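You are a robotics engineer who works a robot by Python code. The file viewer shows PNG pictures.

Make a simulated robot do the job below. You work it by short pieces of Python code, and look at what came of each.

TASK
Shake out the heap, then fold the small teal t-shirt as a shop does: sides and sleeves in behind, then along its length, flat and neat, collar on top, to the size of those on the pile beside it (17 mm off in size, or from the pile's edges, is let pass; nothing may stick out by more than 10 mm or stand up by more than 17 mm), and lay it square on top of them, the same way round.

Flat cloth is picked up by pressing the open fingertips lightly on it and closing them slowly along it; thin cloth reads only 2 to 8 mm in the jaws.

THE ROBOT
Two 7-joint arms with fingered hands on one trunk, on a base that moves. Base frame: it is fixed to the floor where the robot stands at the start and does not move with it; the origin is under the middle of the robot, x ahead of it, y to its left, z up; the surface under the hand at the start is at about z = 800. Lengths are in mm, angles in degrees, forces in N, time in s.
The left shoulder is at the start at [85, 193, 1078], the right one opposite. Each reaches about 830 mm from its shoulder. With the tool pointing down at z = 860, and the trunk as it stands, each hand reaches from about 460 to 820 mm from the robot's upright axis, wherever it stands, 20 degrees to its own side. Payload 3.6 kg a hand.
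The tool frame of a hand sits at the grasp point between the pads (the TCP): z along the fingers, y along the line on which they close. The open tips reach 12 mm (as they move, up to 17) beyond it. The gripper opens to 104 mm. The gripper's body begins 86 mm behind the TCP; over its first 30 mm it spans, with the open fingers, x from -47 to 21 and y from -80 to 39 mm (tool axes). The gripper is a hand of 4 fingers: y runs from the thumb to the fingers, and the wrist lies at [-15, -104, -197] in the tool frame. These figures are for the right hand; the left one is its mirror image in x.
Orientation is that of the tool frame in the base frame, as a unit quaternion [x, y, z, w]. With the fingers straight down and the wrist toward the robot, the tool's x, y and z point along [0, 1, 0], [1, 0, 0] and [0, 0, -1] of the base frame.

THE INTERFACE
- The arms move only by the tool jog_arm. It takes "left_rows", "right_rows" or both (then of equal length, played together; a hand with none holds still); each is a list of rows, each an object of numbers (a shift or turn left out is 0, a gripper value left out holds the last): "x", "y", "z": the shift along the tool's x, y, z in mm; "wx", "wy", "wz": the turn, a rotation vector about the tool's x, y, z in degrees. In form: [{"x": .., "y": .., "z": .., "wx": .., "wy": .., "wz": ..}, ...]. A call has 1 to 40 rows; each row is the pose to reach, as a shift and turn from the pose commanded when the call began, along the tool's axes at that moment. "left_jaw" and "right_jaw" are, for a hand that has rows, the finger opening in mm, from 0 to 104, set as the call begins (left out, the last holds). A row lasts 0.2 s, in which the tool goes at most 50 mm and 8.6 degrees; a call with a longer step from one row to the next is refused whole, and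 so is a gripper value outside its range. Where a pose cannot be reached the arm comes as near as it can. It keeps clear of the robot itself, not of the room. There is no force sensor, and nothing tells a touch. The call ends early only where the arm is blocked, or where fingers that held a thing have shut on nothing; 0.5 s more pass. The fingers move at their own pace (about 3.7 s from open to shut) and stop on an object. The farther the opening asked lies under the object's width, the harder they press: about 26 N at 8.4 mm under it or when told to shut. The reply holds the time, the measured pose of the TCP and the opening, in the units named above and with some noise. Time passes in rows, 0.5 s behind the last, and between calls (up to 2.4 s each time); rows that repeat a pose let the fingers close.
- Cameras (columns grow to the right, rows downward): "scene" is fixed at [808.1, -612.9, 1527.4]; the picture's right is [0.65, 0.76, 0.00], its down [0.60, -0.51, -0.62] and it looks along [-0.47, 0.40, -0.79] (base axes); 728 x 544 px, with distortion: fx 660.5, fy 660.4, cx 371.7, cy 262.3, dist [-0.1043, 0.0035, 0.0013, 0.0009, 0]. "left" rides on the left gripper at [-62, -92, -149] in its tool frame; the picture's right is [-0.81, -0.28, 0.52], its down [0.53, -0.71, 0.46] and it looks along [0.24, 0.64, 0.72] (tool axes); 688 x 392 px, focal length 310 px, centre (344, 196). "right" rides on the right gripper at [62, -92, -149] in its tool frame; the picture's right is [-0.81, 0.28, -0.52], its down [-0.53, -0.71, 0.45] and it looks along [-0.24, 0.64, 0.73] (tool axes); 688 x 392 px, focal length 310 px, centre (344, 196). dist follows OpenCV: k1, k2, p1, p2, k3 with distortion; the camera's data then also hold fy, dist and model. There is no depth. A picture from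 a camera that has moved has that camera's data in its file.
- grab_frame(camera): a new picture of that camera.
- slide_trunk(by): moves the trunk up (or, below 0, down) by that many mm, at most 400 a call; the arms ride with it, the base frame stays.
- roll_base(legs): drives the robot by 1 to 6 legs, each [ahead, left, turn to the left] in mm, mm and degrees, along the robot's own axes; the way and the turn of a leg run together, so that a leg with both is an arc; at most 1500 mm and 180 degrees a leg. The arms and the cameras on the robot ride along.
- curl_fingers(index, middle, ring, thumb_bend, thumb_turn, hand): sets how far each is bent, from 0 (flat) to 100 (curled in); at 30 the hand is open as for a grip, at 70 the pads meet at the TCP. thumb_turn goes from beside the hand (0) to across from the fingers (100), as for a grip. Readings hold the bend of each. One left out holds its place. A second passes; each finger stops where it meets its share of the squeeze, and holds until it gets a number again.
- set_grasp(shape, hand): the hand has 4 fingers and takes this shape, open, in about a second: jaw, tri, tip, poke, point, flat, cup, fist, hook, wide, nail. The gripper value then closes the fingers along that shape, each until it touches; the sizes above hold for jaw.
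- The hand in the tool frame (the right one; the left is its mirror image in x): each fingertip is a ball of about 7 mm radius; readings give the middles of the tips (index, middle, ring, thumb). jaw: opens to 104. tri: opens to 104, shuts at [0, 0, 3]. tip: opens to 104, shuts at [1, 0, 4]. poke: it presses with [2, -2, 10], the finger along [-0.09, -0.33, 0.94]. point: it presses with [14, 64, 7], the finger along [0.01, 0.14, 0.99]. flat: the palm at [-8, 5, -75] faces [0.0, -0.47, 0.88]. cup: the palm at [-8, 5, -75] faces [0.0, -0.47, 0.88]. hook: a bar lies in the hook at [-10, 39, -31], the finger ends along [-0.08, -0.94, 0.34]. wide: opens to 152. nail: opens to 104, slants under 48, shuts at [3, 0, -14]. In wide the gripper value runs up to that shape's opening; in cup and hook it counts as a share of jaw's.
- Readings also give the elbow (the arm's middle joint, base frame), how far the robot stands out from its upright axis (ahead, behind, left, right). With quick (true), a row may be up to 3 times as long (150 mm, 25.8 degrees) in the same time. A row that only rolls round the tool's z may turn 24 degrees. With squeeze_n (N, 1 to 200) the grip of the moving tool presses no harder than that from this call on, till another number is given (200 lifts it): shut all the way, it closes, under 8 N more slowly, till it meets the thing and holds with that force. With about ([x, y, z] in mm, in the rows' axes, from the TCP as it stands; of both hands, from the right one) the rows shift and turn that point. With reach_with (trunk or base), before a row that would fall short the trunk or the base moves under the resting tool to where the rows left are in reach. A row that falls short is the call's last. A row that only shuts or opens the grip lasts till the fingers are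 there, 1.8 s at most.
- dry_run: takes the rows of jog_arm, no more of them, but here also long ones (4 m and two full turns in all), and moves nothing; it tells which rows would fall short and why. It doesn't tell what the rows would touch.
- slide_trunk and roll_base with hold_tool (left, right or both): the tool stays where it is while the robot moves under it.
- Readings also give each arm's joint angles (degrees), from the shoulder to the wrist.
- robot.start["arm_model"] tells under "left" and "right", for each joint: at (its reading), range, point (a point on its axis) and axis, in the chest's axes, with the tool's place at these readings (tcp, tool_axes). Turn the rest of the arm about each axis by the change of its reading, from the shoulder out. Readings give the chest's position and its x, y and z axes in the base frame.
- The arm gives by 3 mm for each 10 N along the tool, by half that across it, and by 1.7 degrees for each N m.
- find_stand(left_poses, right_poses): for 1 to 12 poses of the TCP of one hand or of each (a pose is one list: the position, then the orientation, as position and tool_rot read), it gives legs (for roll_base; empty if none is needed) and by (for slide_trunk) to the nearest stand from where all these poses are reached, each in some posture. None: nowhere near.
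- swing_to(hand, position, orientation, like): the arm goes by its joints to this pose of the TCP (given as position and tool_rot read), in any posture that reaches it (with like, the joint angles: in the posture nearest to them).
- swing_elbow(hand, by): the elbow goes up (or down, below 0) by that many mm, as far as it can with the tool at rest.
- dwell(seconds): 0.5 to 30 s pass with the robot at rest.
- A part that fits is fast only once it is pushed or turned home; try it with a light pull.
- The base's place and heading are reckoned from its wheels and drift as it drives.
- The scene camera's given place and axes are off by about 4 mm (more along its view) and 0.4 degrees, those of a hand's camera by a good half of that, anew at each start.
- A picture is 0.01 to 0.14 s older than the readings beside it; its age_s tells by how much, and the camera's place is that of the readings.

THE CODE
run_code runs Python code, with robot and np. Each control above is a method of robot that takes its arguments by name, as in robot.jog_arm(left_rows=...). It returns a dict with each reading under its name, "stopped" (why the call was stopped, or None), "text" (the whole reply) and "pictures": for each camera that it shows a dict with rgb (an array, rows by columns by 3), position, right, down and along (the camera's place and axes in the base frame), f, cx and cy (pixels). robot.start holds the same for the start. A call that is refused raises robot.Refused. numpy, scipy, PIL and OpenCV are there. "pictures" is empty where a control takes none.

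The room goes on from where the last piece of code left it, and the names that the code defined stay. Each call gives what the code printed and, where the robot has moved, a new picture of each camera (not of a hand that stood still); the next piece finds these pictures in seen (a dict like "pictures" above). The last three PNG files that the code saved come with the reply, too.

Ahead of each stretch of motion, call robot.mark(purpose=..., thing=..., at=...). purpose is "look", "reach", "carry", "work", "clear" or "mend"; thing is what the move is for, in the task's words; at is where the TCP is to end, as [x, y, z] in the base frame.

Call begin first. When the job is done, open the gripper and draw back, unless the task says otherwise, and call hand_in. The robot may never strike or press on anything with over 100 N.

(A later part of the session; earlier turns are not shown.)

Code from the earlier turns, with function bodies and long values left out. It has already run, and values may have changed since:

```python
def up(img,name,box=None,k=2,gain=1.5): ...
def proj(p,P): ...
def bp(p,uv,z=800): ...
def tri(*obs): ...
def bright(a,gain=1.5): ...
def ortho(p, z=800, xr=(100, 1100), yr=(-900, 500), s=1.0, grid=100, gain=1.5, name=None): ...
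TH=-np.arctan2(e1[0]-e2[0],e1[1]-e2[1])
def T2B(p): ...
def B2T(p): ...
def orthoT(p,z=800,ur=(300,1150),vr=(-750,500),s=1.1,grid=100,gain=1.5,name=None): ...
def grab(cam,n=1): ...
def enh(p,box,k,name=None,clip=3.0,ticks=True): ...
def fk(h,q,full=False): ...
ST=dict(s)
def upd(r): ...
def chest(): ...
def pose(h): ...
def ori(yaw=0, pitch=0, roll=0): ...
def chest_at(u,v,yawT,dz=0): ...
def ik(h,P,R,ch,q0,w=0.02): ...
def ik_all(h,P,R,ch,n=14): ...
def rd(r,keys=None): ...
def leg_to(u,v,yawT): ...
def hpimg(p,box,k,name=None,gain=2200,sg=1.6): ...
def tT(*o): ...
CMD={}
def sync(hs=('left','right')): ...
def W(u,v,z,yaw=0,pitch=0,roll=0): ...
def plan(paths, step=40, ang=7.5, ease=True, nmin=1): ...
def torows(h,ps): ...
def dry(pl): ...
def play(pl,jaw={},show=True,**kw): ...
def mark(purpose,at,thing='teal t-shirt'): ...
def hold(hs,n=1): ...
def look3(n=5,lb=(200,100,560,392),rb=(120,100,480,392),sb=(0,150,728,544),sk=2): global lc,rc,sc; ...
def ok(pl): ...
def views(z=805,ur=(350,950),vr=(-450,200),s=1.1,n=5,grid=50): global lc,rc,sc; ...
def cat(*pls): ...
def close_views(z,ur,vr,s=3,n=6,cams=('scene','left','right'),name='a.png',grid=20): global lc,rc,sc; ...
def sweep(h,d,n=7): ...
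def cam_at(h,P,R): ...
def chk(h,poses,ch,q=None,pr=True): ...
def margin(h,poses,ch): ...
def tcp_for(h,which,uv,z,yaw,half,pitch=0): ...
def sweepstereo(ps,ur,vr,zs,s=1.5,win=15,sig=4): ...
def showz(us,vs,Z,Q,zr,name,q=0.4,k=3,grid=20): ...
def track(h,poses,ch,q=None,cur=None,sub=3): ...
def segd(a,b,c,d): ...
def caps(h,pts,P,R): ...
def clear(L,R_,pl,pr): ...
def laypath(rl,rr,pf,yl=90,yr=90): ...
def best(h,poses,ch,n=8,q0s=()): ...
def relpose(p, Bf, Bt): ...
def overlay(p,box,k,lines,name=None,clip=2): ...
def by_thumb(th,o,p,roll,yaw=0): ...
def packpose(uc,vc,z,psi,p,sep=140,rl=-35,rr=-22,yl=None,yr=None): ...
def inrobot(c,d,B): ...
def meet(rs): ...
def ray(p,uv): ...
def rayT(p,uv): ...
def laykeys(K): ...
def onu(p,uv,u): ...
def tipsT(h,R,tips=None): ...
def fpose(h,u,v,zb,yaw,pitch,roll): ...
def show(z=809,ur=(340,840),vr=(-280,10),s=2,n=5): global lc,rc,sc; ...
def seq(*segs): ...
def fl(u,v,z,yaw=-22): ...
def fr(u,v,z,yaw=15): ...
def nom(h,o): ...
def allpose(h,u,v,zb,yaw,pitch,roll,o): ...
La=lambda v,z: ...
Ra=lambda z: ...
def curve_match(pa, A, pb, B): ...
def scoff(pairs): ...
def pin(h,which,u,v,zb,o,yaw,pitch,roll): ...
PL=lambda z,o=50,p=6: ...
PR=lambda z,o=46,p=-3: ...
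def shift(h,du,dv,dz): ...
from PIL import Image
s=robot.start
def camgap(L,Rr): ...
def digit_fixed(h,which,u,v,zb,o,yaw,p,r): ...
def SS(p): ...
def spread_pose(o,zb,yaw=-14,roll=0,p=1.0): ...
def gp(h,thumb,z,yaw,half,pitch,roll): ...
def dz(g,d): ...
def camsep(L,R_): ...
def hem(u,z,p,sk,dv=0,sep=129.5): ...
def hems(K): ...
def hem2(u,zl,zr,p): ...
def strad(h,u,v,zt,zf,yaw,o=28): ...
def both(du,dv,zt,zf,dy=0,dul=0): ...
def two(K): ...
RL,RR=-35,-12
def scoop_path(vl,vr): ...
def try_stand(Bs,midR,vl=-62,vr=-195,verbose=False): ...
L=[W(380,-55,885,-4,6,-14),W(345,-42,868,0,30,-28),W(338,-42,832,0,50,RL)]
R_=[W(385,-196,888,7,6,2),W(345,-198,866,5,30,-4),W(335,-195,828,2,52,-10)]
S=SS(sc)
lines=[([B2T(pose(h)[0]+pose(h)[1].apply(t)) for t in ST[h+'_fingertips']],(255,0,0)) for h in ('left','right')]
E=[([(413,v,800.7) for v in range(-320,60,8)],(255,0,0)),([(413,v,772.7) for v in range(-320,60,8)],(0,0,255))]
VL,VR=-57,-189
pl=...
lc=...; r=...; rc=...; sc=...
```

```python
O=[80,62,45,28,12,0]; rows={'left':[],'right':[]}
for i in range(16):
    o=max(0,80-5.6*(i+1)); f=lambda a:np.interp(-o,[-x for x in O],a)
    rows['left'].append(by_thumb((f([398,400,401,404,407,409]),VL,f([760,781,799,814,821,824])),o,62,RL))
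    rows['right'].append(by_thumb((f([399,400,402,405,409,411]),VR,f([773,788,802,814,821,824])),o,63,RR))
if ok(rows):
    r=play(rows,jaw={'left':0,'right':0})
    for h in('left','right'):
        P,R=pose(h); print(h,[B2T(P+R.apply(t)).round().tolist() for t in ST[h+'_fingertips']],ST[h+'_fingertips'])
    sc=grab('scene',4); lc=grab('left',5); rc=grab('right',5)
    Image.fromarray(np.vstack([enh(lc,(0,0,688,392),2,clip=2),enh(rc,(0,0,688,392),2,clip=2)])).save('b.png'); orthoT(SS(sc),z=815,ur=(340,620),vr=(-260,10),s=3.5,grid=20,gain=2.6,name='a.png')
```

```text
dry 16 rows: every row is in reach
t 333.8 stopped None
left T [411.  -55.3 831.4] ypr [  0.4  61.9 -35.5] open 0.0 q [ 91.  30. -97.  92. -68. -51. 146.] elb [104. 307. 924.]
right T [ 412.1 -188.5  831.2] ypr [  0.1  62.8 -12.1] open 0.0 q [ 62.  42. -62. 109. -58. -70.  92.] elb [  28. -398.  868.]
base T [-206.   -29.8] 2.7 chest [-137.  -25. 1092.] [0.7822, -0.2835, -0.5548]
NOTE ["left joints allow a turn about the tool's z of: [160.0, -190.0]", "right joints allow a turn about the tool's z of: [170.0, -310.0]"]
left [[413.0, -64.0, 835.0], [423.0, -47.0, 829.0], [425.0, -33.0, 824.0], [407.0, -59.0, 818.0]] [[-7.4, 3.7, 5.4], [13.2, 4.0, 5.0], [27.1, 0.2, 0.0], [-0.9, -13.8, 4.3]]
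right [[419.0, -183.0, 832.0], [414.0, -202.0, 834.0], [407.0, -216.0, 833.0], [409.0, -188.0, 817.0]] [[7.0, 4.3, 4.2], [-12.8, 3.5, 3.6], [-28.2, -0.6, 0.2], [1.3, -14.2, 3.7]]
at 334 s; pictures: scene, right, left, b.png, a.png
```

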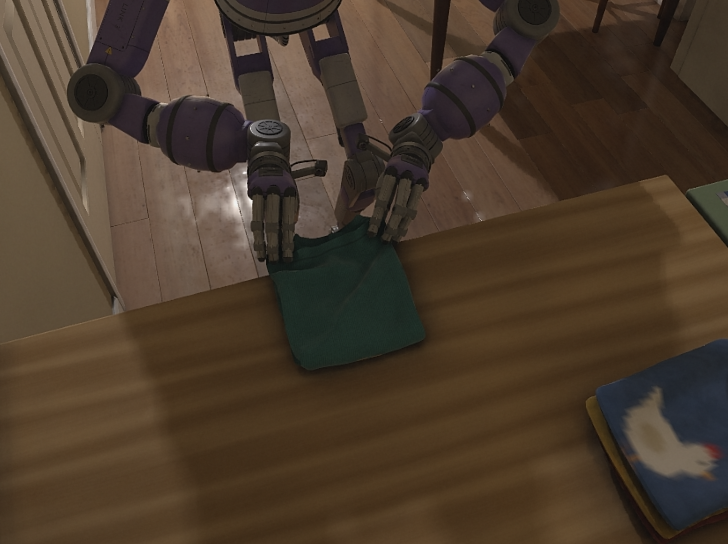

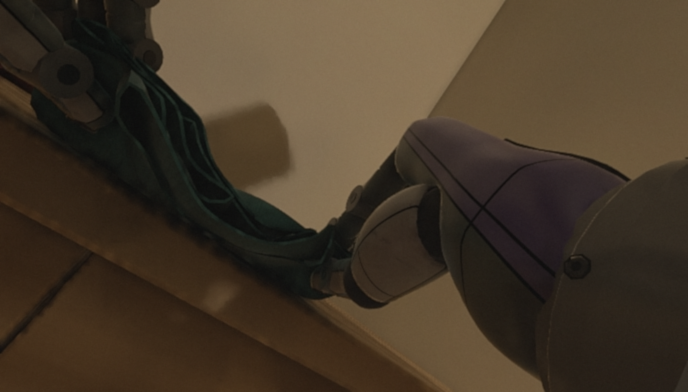

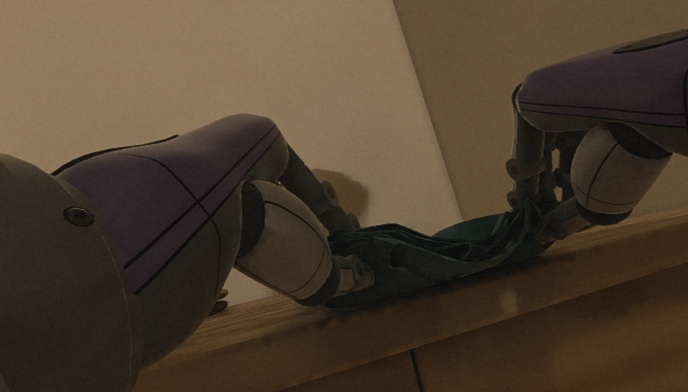

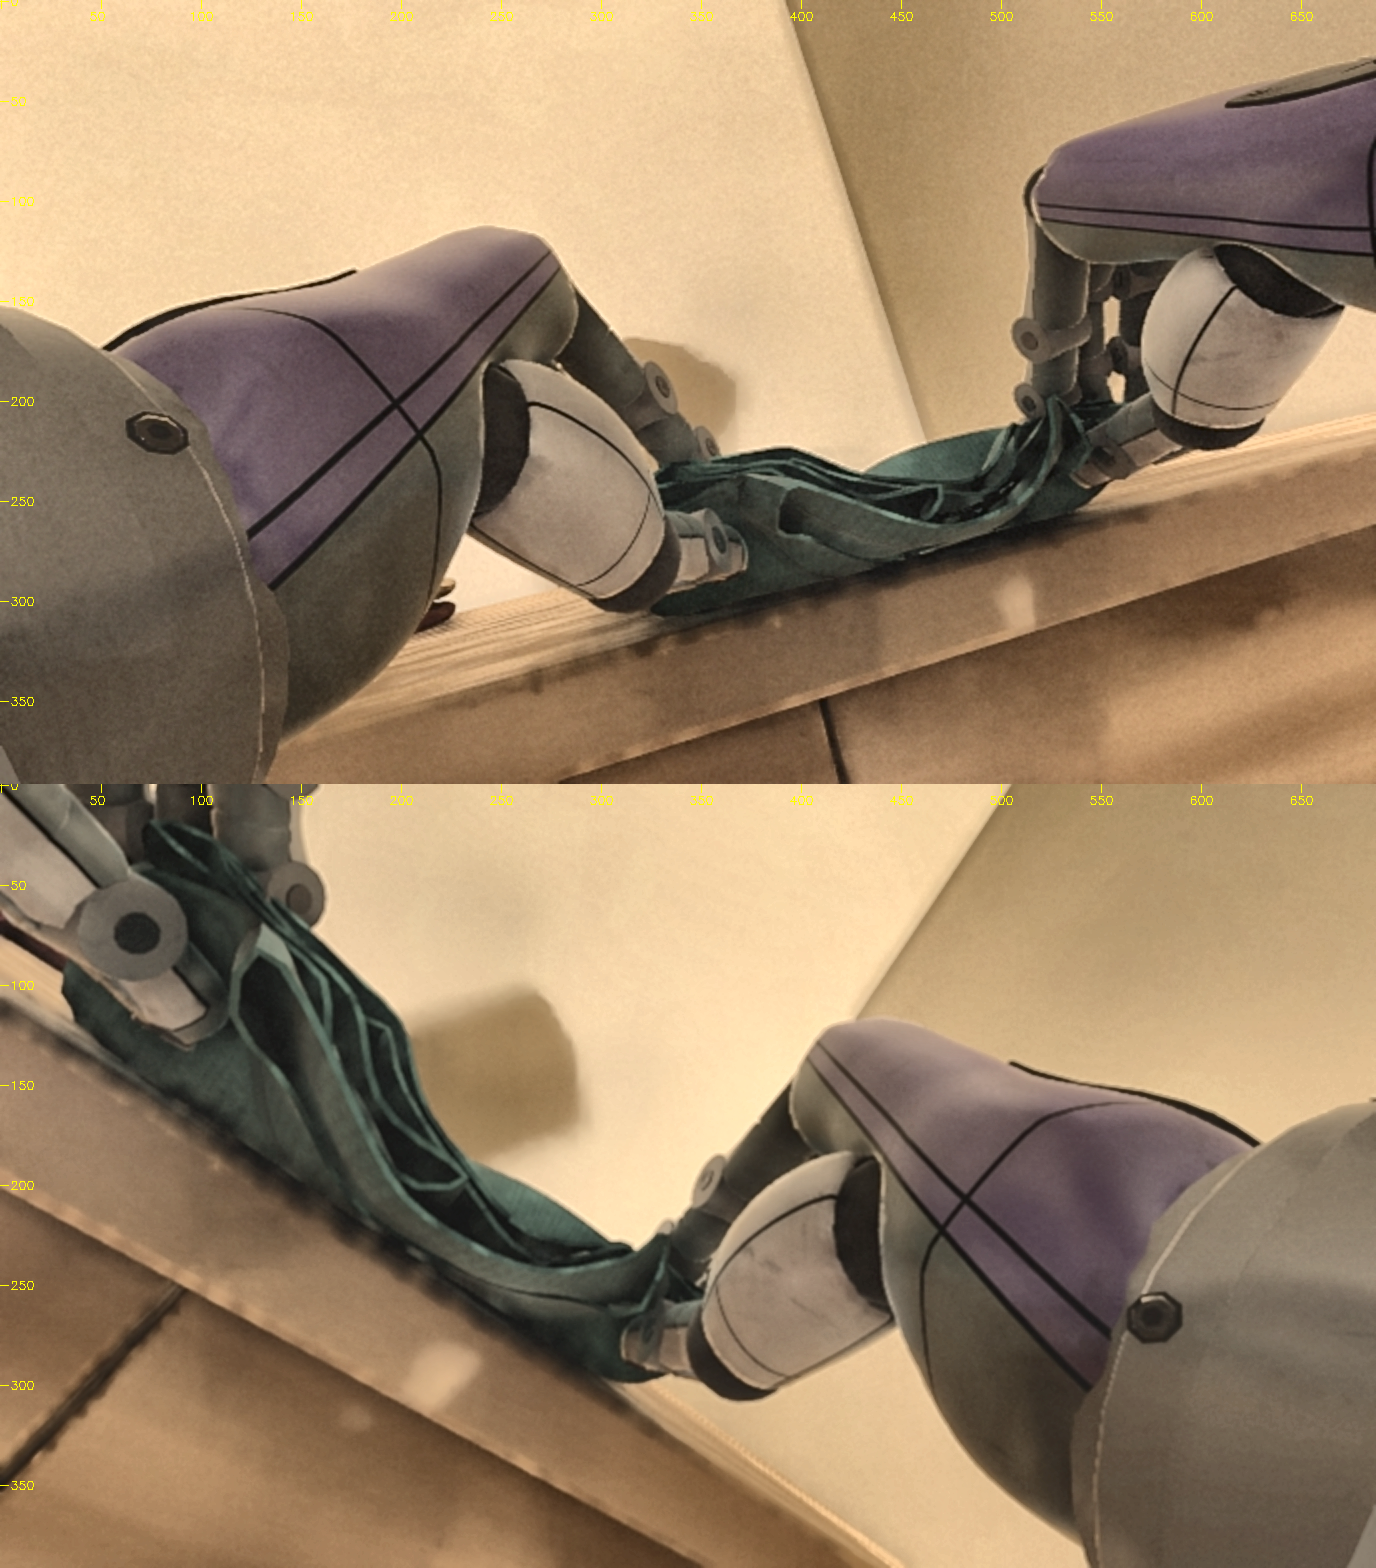

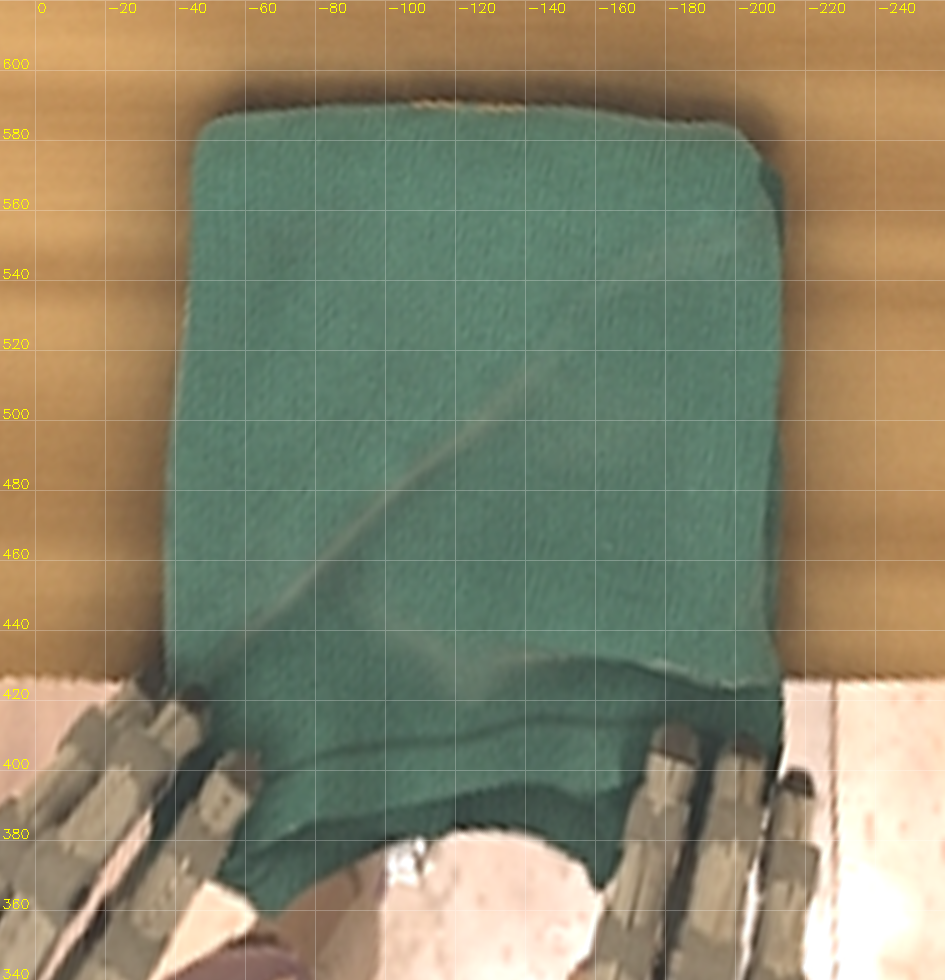

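```python
b=ST['robot x, y, heading']; Bn=(*B2T([b[0],b[1],0])[:2],b[2]-np.degrees(TH))
B2=(220,0,36); B3=(240,45,35)
SEP=136
def lift_keys():
    K=[(424,888,48,133.5,-12),(452,948,30,134.5,-14),(472,1003,12,SEP,-16),(474,1055,2,SEP,-18)]
    A=[packpose(u,-122,z,0,p,sep=sp,rr=rr) for u,z,p,sp,rr in K]
    A+=[packpose(455,-135,1085,14,0,sep=SEP,rr=-19,yl=11,yr=13)]
    return A
def laykeys2(K,psi=90): return [packpose(u,v,z,psi,p,sep=SEP,yl=psi-8,yr=psi-3) for u,v,z,p in K]
A=lift_keys(); pl=plan(two(A),step=22,ang=6)
o={h:track(h,pl[h],chest_at(*Bn),cur=CMD[h],sub=2) for h in pl}
def rep(o,pl): print({h:(round(max(x[1] for x in o[h]),1),round(min(x[2] for x in o[h])),o[h][-1][0].round(0).tolist()) for h in o},'elbow v',round(min(B2T(x[3][3])[1] for x in o['right'])),'cam',min(camsep(a,b) for a,b in zip(pl['left'],pl['right'])),'clear',round(min(clear(a[3],b[3],pa,pb) for a,b,pa,pb in zip(o['left'],o['right'],pl['left'],pl['right']))))
rep(o,pl)
keep=dict(CMD); CMD.update({h:relpose(pl[h][-1],Bn,B2) for h in pl})
c0=(B2T(CMD['left'][0])+B2T(CMD['right'][0]))/2; print(c0); psi0=14+B2[2]-Bn[2]
def turn_keys(c0,psi0,end=(816,90,1070)):
    out=[]
    for k in (.33,.66,1):
        c=c0+(np.array(end)-c0)*k; ps=psi0+(90-psi0)*k
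        out.append(packpose(c[0],c[1],c0[2]+(end[2]-c0[2])*k**2,ps,0,sep=SEP,rr=-19-3*k,yl=ps-3-5*k,yr=ps-1-2*k))
    return out
K=[(816,90,1036,-2),(816,110,1021,-7),(816,148,1004,-16),(816,192,972,-28),(816,228,933,-39),(816,250,908,-45),(816,266,893,-48)]
pl2=plan(two(turn_keys(c0,psi0)+laykeys2(K)),step=22,ang=6)
o2={h:track(h,pl2[h],chest_at(*B2),q=o[h][-1][0],cur=CMD[h],sub=2) for h in pl}
rep(o2,pl2); print([round(x[1]) for x in o2['right']],[round(x[1]) for x in o2['left']])
CMD.update(keep); ok(pl)
```

```text
{'left': (np.float64(0.0), 11, [159.0, 19.0, -113.0, 84.0, 94.0, -44.0, 91.0]), 'right': (np.float64(0.0), 8, [122.0, 24.0, -44.0, 76.0, 39.0, -104.0, 10.0])} elbow v -361 cam 75 clear 35
[ 830.15844419  275.06070133 1085.        ]
{'left': (np.float64(0.0), 2, [134.0, 21.0, -105.0, 90.0, 92.0, -52.0, 140.0]), 'right': (np.float64(8.9), 9, [123.0, -6.0, -62.0, 11.0, 43.0, -90.0, -51.0])} elbow v 106 cam 66 clear 3
[0, 0, 0, 0, 0, 0, 0, 0, 0, 0, 0, 0, 0, 0, 0, 0, 0, 0, 0, 0, 0, 0, 3, 9] [0, 0, 0, 0, 0, 0, 0, 0, 0, 0, 0, 0, 0, 0, 0, 0, 0, 0, 0, 0, 0, 0, 0, 0]
dry 15 rows: every row is in reach
at 334 s; pictures: scene
```

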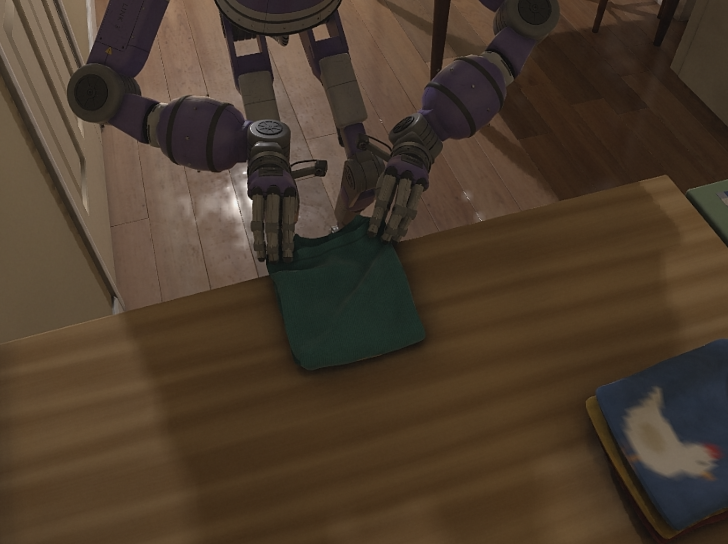

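```python
for Bs in [(240,20,36),(240,40,35),(242,55,35),(240,30,30),(240,30,41),(240,55,28)]:
    keep=dict(CMD); CMD.update({h:relpose(pl[h][-1],Bn,Bs) for h in pl})
    c0=(B2T(CMD['left'][0])+B2T(CMD['right'][0]))/2; psi0=14+Bs[2]-Bn[2]
    pl2=plan(two(turn_keys(c0,psi0)+laykeys2(K+[(816,300,895,-50),(816,330,925,-45)])),step=26,ang=7)
    o2={h:track(h,pl2[h],chest_at(*Bs),q=o[h][-1][0],cur=CMD[h],sub=2) for h in pl}
    print(Bs,c0.round(0)); rep(o2,pl2); print('   R',[round(x[1]) for x in o2['right']],'\n   Lm',[round(x[2]) for x in o2['left']],'\n   cl',[round(clear(a[3],b[3],pa,pb)) for a,b,pa,pb in zip(o2['left'],o2['right'],pl2['left'],pl2['right'])])
    CMD.update(keep)
if ok(pl):
    mark('carry',T2B([884,266,893]),'folded teal t-shirt')
    r=play(pl)
    sc=grab('scene',4); lc=grab('left',5); rc=grab('right',5)
    Image.fromarray(np.vstack([enh(lc,(0,0,688,392),2,clip=2),enh(rc,(0,0,688,392),2,clip=2)])).save('b.png'); enh(sc,(180,40,480,360),4,'a.png',clip=2.0)
```

```text
(240, 20, 36) [ 850.  295. 1085.]
{'left': (np.float64(0.0), 2, [137.0, 27.0, -102.0, 92.0, 93.0, -57.0, 135.0]), 'right': (np.float64(18.7), 7, [126.0, -10.0, -59.0, 11.0, 42.0, -91.0, -48.0])} elbow v 109 cam 65 clear 7
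   R [0, 0, 0, 0, 0, 0, 0, 0, 0, 0, 0, 0, 0, 0, 0, 0, 0, 0, 0, 0, 0, 0, 13, 17, 19] 
   Lm [9, 5, 3, 2, 2, 2, 2, 2, 2, 2, 2, 3, 7, 6, 7, 8, 9, 11, 14, 18, 23, 29, 34, 35, 33] 
   cl [36, 36, 36, 37, 37, 37, 37, 37, 36, 36, 37, 36, 35, 34, 32, 31, 29, 28, 26, 24, 20, 8, 7, 8, 9]
(240, 40, 35) [ 855.  304. 1085.]
{'left': (np.float64(1.5), 2, [126.0, 28.0, -88.0, 95.0, 83.0, -67.0, 139.0]), 'right': (np.float64(10.2), 6, [126.0, -9.0, -60.0, 11.0, 43.0, -92.0, -49.0])} elbow v 113 cam 65 clear 6
   R [0, 0, 0, 0, 0, 0, 0, 0, 0, 0, 0, 0, 0, 0, 0, 0, 0, 0, 0, 0, 0, 0, 4, 9, 10] 
   Lm [9, 5, 3, 2, 2, 2, 2, 2, 2, 2, 2, 2, 5, 7, 7, 7, 9, 11, 13, 16, 20, 26, 30, 32, 33] 
   cl [36, 36, 36, 37, 37, 37, 37, 37, 36, 36, 37, 36, 35, 34, 33, 31, 29, 28, 26, 25, 21, 16, 6, 7, 7]
(242, 55, 35) [ 857.  319. 1085.]
{'left': (np.float64(10.8), 2, [126.0, 27.0, -88.0, 97.0, 82.0, -68.0, 142.0]), 'right': (np.float64(1.0), 5, [126.0, -9.0, -62.0, 11.0, 45.0, -92.0, -50.0])} elbow v 112 cam 65 clear 6
   R [0, 0, 0, 0, 0, 0, 0, 0, 0, 0, 0, 0, 0, 0, 0, 0, 0, 0, 0, 0, 0, 0, 0, 0, 0, 1] 
   Lm [9, 6, 3, 2, 2, 2, 2, 2, 2, 2, 2, 2, 2, 4, 6, 6, 6, 7, 9, 11, 14, 18, 23, 27, 29, 30] 
   cl [36, 36, 36, 36, 37, 37, 37, 37, 36, 36, 36, 37, 36, 35, 34, 32, 31, 29, 28, 26, 25, 23, 19, 13, 8, 6]
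(240, 30, 30) [ 876.  240. 1085.]
{'left': (np.float64(0.0), 2, [139.0, 36.0, -105.0, 99.0, 91.0, -56.0, 140.0]), 'right': (np.float64(29.5), 8, [126.0, -15.0, -57.0, 11.0, 41.0, -90.0, -49.0])} elbow v 112 cam 65 clear 5
   R [0, 0, 0, 0, 0, 0, 0, 0, 0, 0, 0, 0, 0, 0, 0, 0, 0, 0, 0, 10, 24, 28, 29] 
   Lm [8, 4, 2, 2, 2, 2, 2, 2, 2, 4, 4, 2, 2, 3, 4, 6, 9, 13, 17, 23, 29, 31, 31] 
   cl [36, 36, 36, 37, 37, 37, 36, 36, 37, 36, 36, 34, 33, 31, 30, 28, 25, 21, 14, 5, 7, 8, 8]
(240, 30, 41) [ 824.  357. 1085.]
{'left': (np.float64(18.8), 2, [126.0, 20.0, -87.0, 88.0, 84.0, -67.0, 134.0]), 'right': (np.float64(0.0), 4, [125.0, -2.0, -60.0, 16.0, 44.0, -95.0, -47.0])} elbow v 106 cam 65 clear 10
   R [0, 0, 0, 0, 0, 0, 0, 0, 0, 0, 0, 0, 0, 0, 0, 0, 0, 0, 0, 0, 0, 0, 0, 0, 0, 0, 0] 
   Lm [9, 6, 4, 2, 2, 2, 2, 2, 2, 2, 2, 2, 2, 2, 2, 7, 11, 12, 13, 16, 18, 22, 26, 31, 36, 37, 38] 
   cl [36, 36, 36, 37, 36, 37, 37, 37, 37, 36, 36, 36, 37, 36, 35, 34, 32, 31, 29, 28, 26, 25, 24, 20, 15, 12, 10]
(240, 55, 28) [ 883.  242. 1085.]
{'left': (np.float64(0.0), 2, [127.0, 38.0, -89.0, 103.0, 81.0, -68.0, 145.0]), 'right': (np.float64(21.1), 7, [126.0, -16.0, -59.0, 11.0, 42.0, -90.0, -50.0])} elbow v 111 cam 65 clear 3
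   R [0, 0, 0, 0, 0, 0, 0, 0, 0, 0, 0, 0, 0, 0, 0, 0, 0, 0, 0, 0, 3, 16, 20, 21] 
   Lm [8, 4, 2, 2, 2, 2, 2, 2, 2, 2, 4, 2, 2, 2, 3, 4, 5, 8, 11, 14, 20, 24, 26, 27] 
   cl [36, 36, 36, 37, 37, 37, 36, 36, 36, 37, 36, 35, 34, 32, 31, 29, 28, 25, 21, 16, 3, 5, 6, 7]
dry 15 rows: every row is in reach
t 337.2 stopped None
left T [ 438.8  -68.5 1084.8] ypr [ 10.8   0.2 -34.9] open 0.0 q [ 156.   20. -108.   84.   90.  -47.   91.] elb [ 129.  259. 1234.]
right T [ 471.1 -200.8 1084.7] ypr [ 12.9   0.  -19. ] open 0.0 q [ 122.   24.  -45.   75.   39. -104.   10.] elb [ 185. -315. 1090.]
base T [-205.9  -29.8] 2.7 chest [-137.  -25. 1091.] [0.7818, -0.2834, -0.5554]
NOTE ["left joints allow a turn about the tool's z of: [110.0, -70.0]", "right joints allow a turn about the tool's z of: [50.0, -60.0]"]
at 338 s; pictures: scene, right, left, b.png, a.png
```

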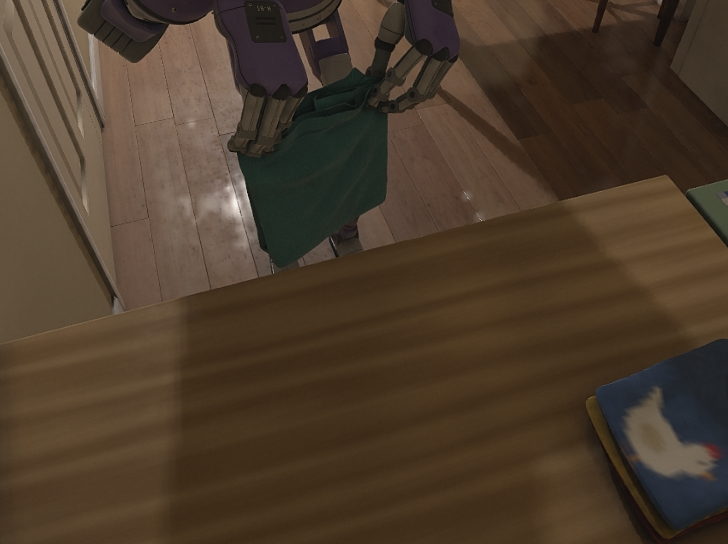

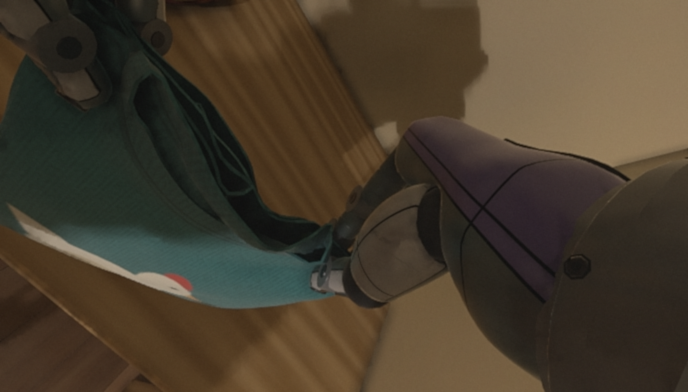

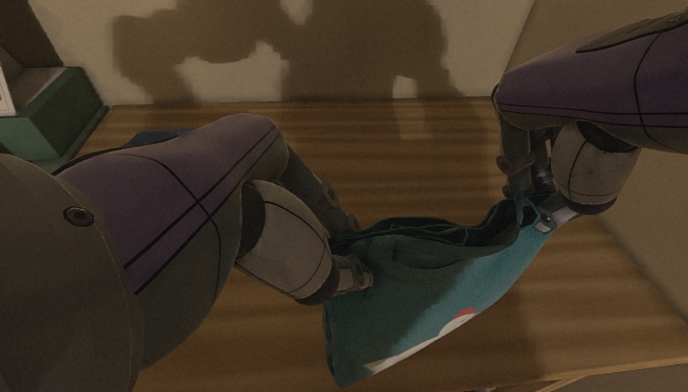

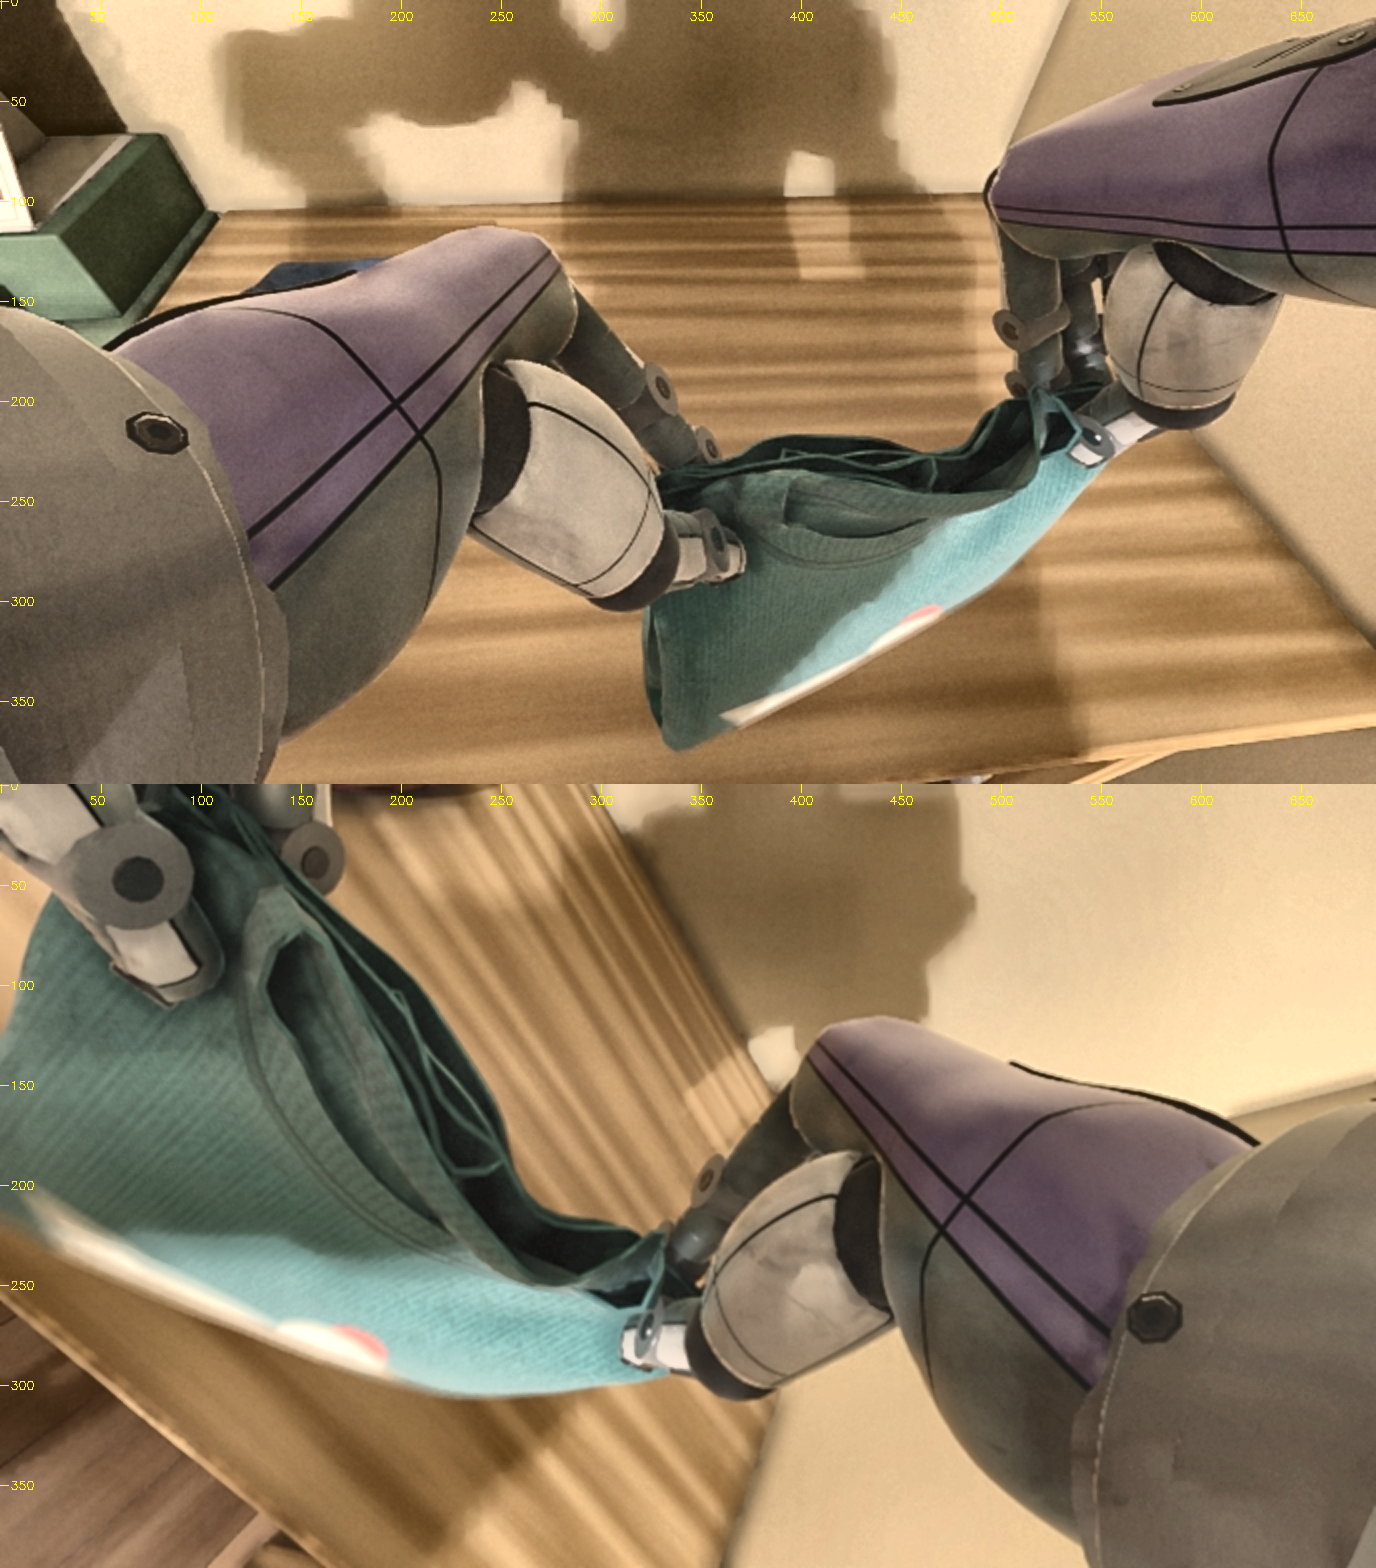

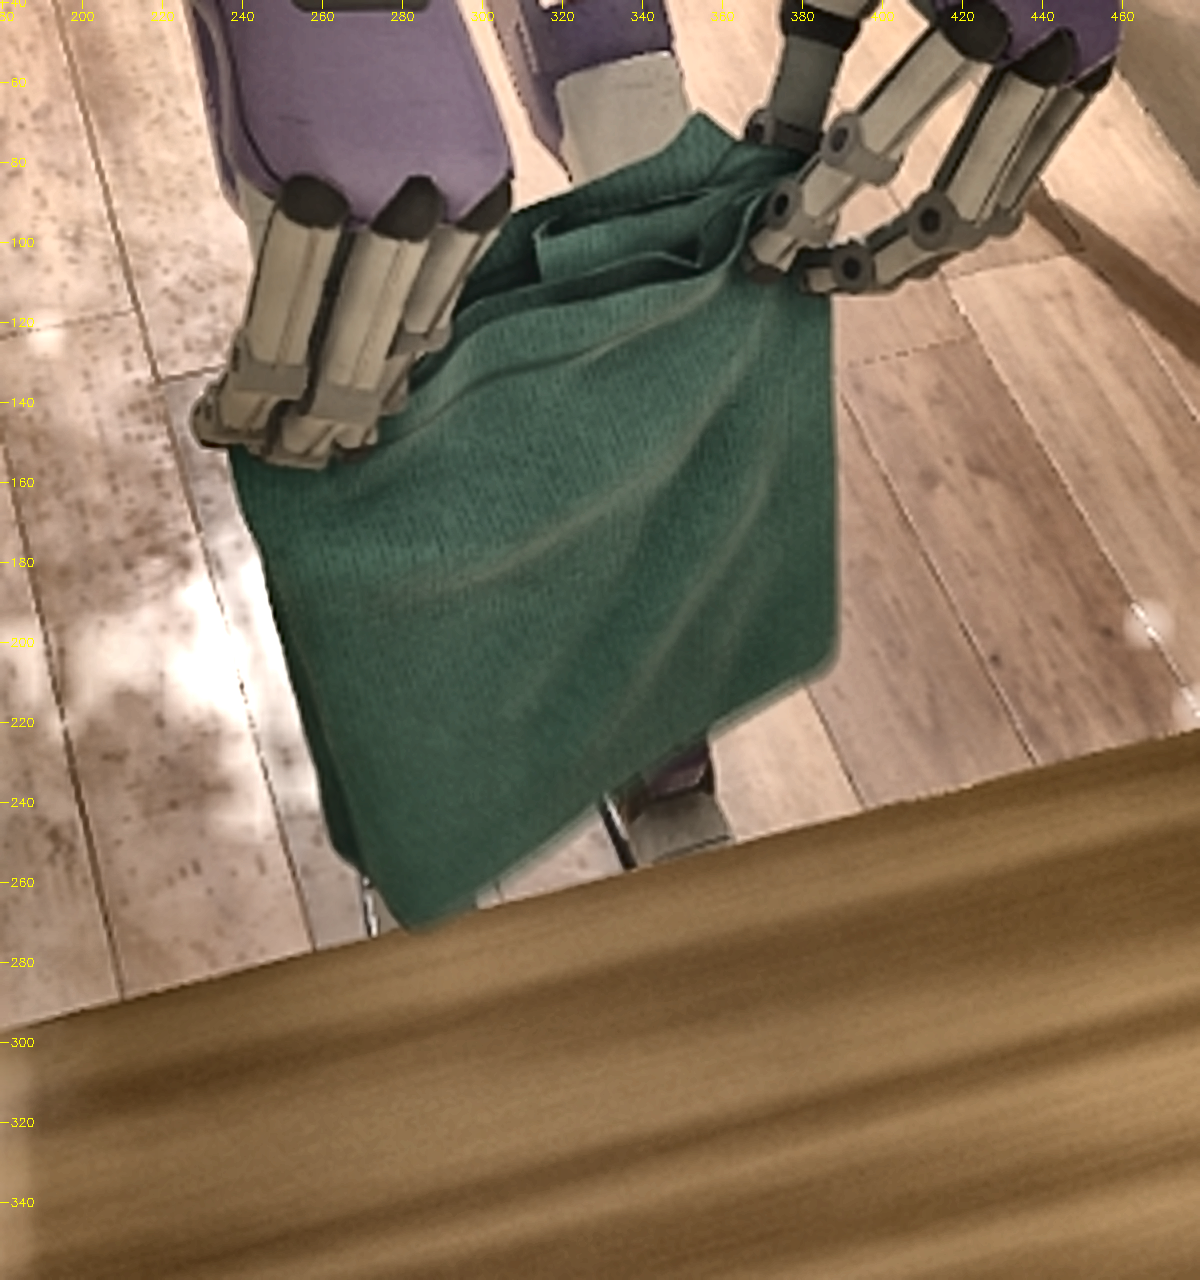

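```python
Bs=(240,42,36)
def turn_keys(c0,psi0,end=(816,90,1064)):
    out=[]
    for k in (.2,.5,.75,1):
        c=c0+(np.array(end)-c0)*k; ps=psi0+(90-psi0)*k
        out.append(packpose(c[0],c[1],c0[2]+(end[2]-c0[2])*min(1,k*3),ps,0,sep=SEP,rr=-19-3*k,yl=ps-3-5*k,yr=ps-1-2*k))
    return out
keep=dict(CMD); CMD.update({h:relpose(CMD[h],Bn,Bs) for h in CMD})
c0=(B2T(CMD['left'][0])+B2T(CMD['right'][0]))/2; psi0=14+Bs[2]-Bn[2]
pl2=plan(two(turn_keys(c0,psi0)+laykeys2(K)),step=26,ang=7)
o2={h:track(h,pl2[h],chest_at(*Bs),cur=CMD[h],sub=2) for h in CMD}
rep(o2,pl2); print([round(x[1]) for x in o2['right']],[round(x[1]) for x in o2['left']],[round(x[2]) for x in o2['left']])
CMD.update(keep)
if max(x[1] for h in o2 for x in o2[h])<3:
    r=robot.roll_base(legs=[leg_to(*Bs)]); upd(r); sync(); rd(r); print([l for l in r['text'].split('\n') if l.split(':')[0] not in s])
    cL,cR=B2T(CMD['left'][0]),B2T(CMD['right'][0]); c0=(cL+cR)/2; d=cL-cR; psi0=np.degrees(np.arctan2(-d[0],d[1])); print(c0,psi0)
    pl=plan(two(turn_keys(c0,psi0)),step=24,ang=6)
    if ok(pl):
        play(pl)
    sc=grab('scene',6); lc=grab('left',5); rc=grab('right',5)
    Image.fromarray(np.vstack([enh(lc,(0,0,688,392),2,clip=2),enh(rc,(0,0,688,392),2,clip=2)])).save('b.png'); enh(sc,(480,250,728,544),4,'a.png',clip=2.0)
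```

```text
{'left': (np.float64(6.9), 2, [123.0, 21.0, -90.0, 98.0, 78.0, -64.0, 149.0]), 'right': (np.float64(0.0), 6, [115.0, 12.0, -63.0, 49.0, 46.0, -105.0, -38.0])} elbow v 109 cam 66 clear 21
[0, 0, 0, 0, 0, 0, 0, 0, 0, 0, 0, 0, 0, 0, 0, 0, 0, 0, 0, 0, 0, 0] [0, 0, 0, 0, 0, 0, 0, 0, 0, 0, 0, 7, 0, 0, 0, 0, 0, 0, 0, 0, 0, 0] [12, 10, 8, 6, 4, 3, 2, 2, 2, 2, 2, 2, 3, 7, 7, 8, 9, 11, 13, 16, 21, 23]
at 338 s; pictures: none, as the robot has not moved
```

```python
print(o2['left'][11][0].round(0))
def turn_keys(c0,psi0,end=(816,92,1064),dl=10):
    out=[]
    for k in (.2,.5,.75,1):
        c=c0+(np.array(end)-c0)*k; ps=psi0+(90-psi0)*k
        out.append(packpose(c[0],c[1],c0[2]+(end[2]-c0[2])*min(1,k*3),ps,0,sep=SEP,rr=-19-3*k,yl=ps-3-(dl-3)*k,yr=ps-1-3*k))
    return out
def laykeys2(K,psi=90): return [packpose(u,v,z,psi,p,sep=SEP,yl=psi-10+2*min(1,-p/30),yr=psi-4+min(1,-p/30)) for u,v,z,p in K]
for Bs in [(240,42,36),(240,30,36),(238,24,37),(240,34,34)]:
    keep=dict(CMD); CMD.update({h:relpose(CMD[h],Bn,Bs) for h in CMD})
    c0=(B2T(CMD['left'][0])+B2T(CMD['right'][0]))/2; psi0=14+Bs[2]-Bn[2]
    pl2=plan(two(turn_keys(c0,psi0)+laykeys2(K+[(816,272,884,-54),(816,300,890,-52),(816,315,930,-42)])),step=26,ang=7)
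    o2={h:track(h,pl2[h],chest_at(*Bs),cur=CMD[h],sub=2) for h in CMD}
    print(Bs); rep(o2,pl2); print('  ',[round(x[1]) for x in o2['right']][-8:],[round(x[1]) for x in o2['left']],'q7',max(x[0][6] for x in o2['left']).round(),'q1',max(x[0][0] for x in o2['left']).round())
    CMD.update(keep)
```

```text
[157. -21. -90.  85.  77. -99. 161.]
(240, 42, 36)
{'left': (np.float64(2.7), 2, [129.0, 25.0, -90.0, 97.0, 81.0, -68.0, 143.0]), 'right': (np.float64(0.5), 6, [122.0, 2.0, -61.0, 32.0, 47.0, -98.0, -42.0])} elbow v 110 cam 64 clear 5
   [0, 0, 0, 0, 0, 0, 0, 0] [0, 0, 0, 0, 0, 0, 0, 0, 0, 0, 0, 3, 0, 0, 0, 0, 0, 0, 0, 0, 0, 0, 0, 0, 0, 0] q7 164.0 q1 168.0
(240, 30, 36)
{'left': (np.float64(0.0), 2, [139.0, 25.0, -104.0, 96.0, 89.0, -58.0, 142.0]), 'right': (np.float64(7.0), 7, [125.0, -4.0, -61.0, 19.0, 47.0, -94.0, -46.0])} elbow v 107 cam 64 clear 4
   [0, 0, 0, 0, 3, 7, 2, 0] [0, 0, 0, 0, 0, 0, 0, 0, 0, 0, 0, 0, 0, 0, 0, 0, 0, 0, 0, 0, 0, 0, 0, 0, 0, 0] q7 165.0 q1 168.0
(238, 24, 37)
{'left': (np.float64(0.0), 2, [138.0, 23.0, -103.0, 94.0, 90.0, -57.0, 140.0]), 'right': (np.float64(8.6), 7, [127.0, -7.0, -60.0, 11.0, 46.0, -91.0, -49.0])} elbow v 107 cam 64 clear 4
   [0, 0, 0, 0, 5, 9, 3, 1] [0, 0, 0, 0, 0, 0, 0, 0, 0, 0, 0, 0, 0, 0, 0, 0, 0, 0, 0, 0, 0, 0, 0, 0, 0, 0] q7 164.0 q1 168.0
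(240, 34, 34)
{'left': (np.float64(0.0), 2, [140.0, 27.0, -105.0, 98.0, 89.0, -57.0, 144.0]), 'right': (np.float64(10.4), 8, [127.0, -9.0, -60.0, 11.0, 45.0, -91.0, -49.0])} elbow v 110 cam 64 clear 4
   [0, 0, 0, 0, 6, 10, 5, 2] [0, 0, 0, 0, 0, 0, 0, 0, 0, 0, 0, 0, 0, 0, 0, 0, 0, 0, 0, 0, 0, 0, 0, 0, 0] q7 167.0 q1 168.0
at 338 s; pictures: none, as the robot has not moved
```

```python
Bs=(240,34,36)
r=robot.roll_base(legs=[leg_to(*Bs)]); upd(r); sync(); rd(r); print([l for l in r['text'].split('\n') if l.split(':')[0] not in s])
cL,cR=B2T(CMD['left'][0]),B2T(CMD['right'][0]); c0=(cL+cR)/2; d=cL-cR; psi0=np.degrees(np.arctan2(-d[0],d[1])); print(c0,psi0)
pl=plan(two(turn_keys(c0,psi0)),step=24,ang=6)
if ok(pl):
    play(pl)
sc=grab('scene',6); lc=grab('left',5); rc=grab('right',5)
Image.fromarray(np.vstack([enh(lc,(0,0,688,392),2,clip=2),enh(rc,(0,0,688,392),2,clip=2)])).save('b.png'); enh(sc,(480,250,728,544),4,'a.png',clip=2.0)
```

```text
t 341.6 stopped None
left T [ 806.   355.8 1084.3] ypr [ 44.5   0.2 -34.9] open 0.0 q [ 156.   20. -109.   84.   90.  -47.   92.] elb [ 367.  458. 1235.]
right T [ 906.4  262.8 1084.5] ypr [ 46.3  -0.  -19. ] open 0.0 q [ 122.   25.  -45.   75.   39. -104.   10.] elb [ 730.   11. 1090.]
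base T [246.2  35.7] 36.0 chest [ 301.   76. 1091.] [0.8089, 0.1924, -0.5556]
[]
[ 856.23868345  309.2921062  1084.4       ] 47.19604673648083
dry 13 rows: every row is in reach
t 345.3 stopped None
left T [ 747.2   91.4 1063.7] ypr [ 79.6   0.1 -34.9] open 0.0 q [ 156.  -21.  -88.   84.   75. -101.  158.] elb [ 475.  268. 1234.]
right T [ 882.9   92.1 1064.2] ypr [ 85.8   0.2 -21.8] open 0.0 q [101.  57. -22. 100.  77. -98. -28.] elb [ 720. -174. 1035.]
base T [246.5  35.8] 36.0 chest [ 301.   76. 1092.] [0.8091, 0.1926, -0.5552]
NOTE ["left joints allow a turn about the tool's z of: [130.0, -10.0]", "right joints allow a turn about the tool's z of: [70.0, -100.0]"]
at 346 s; pictures: scene, right, left, b.png, a.png
```

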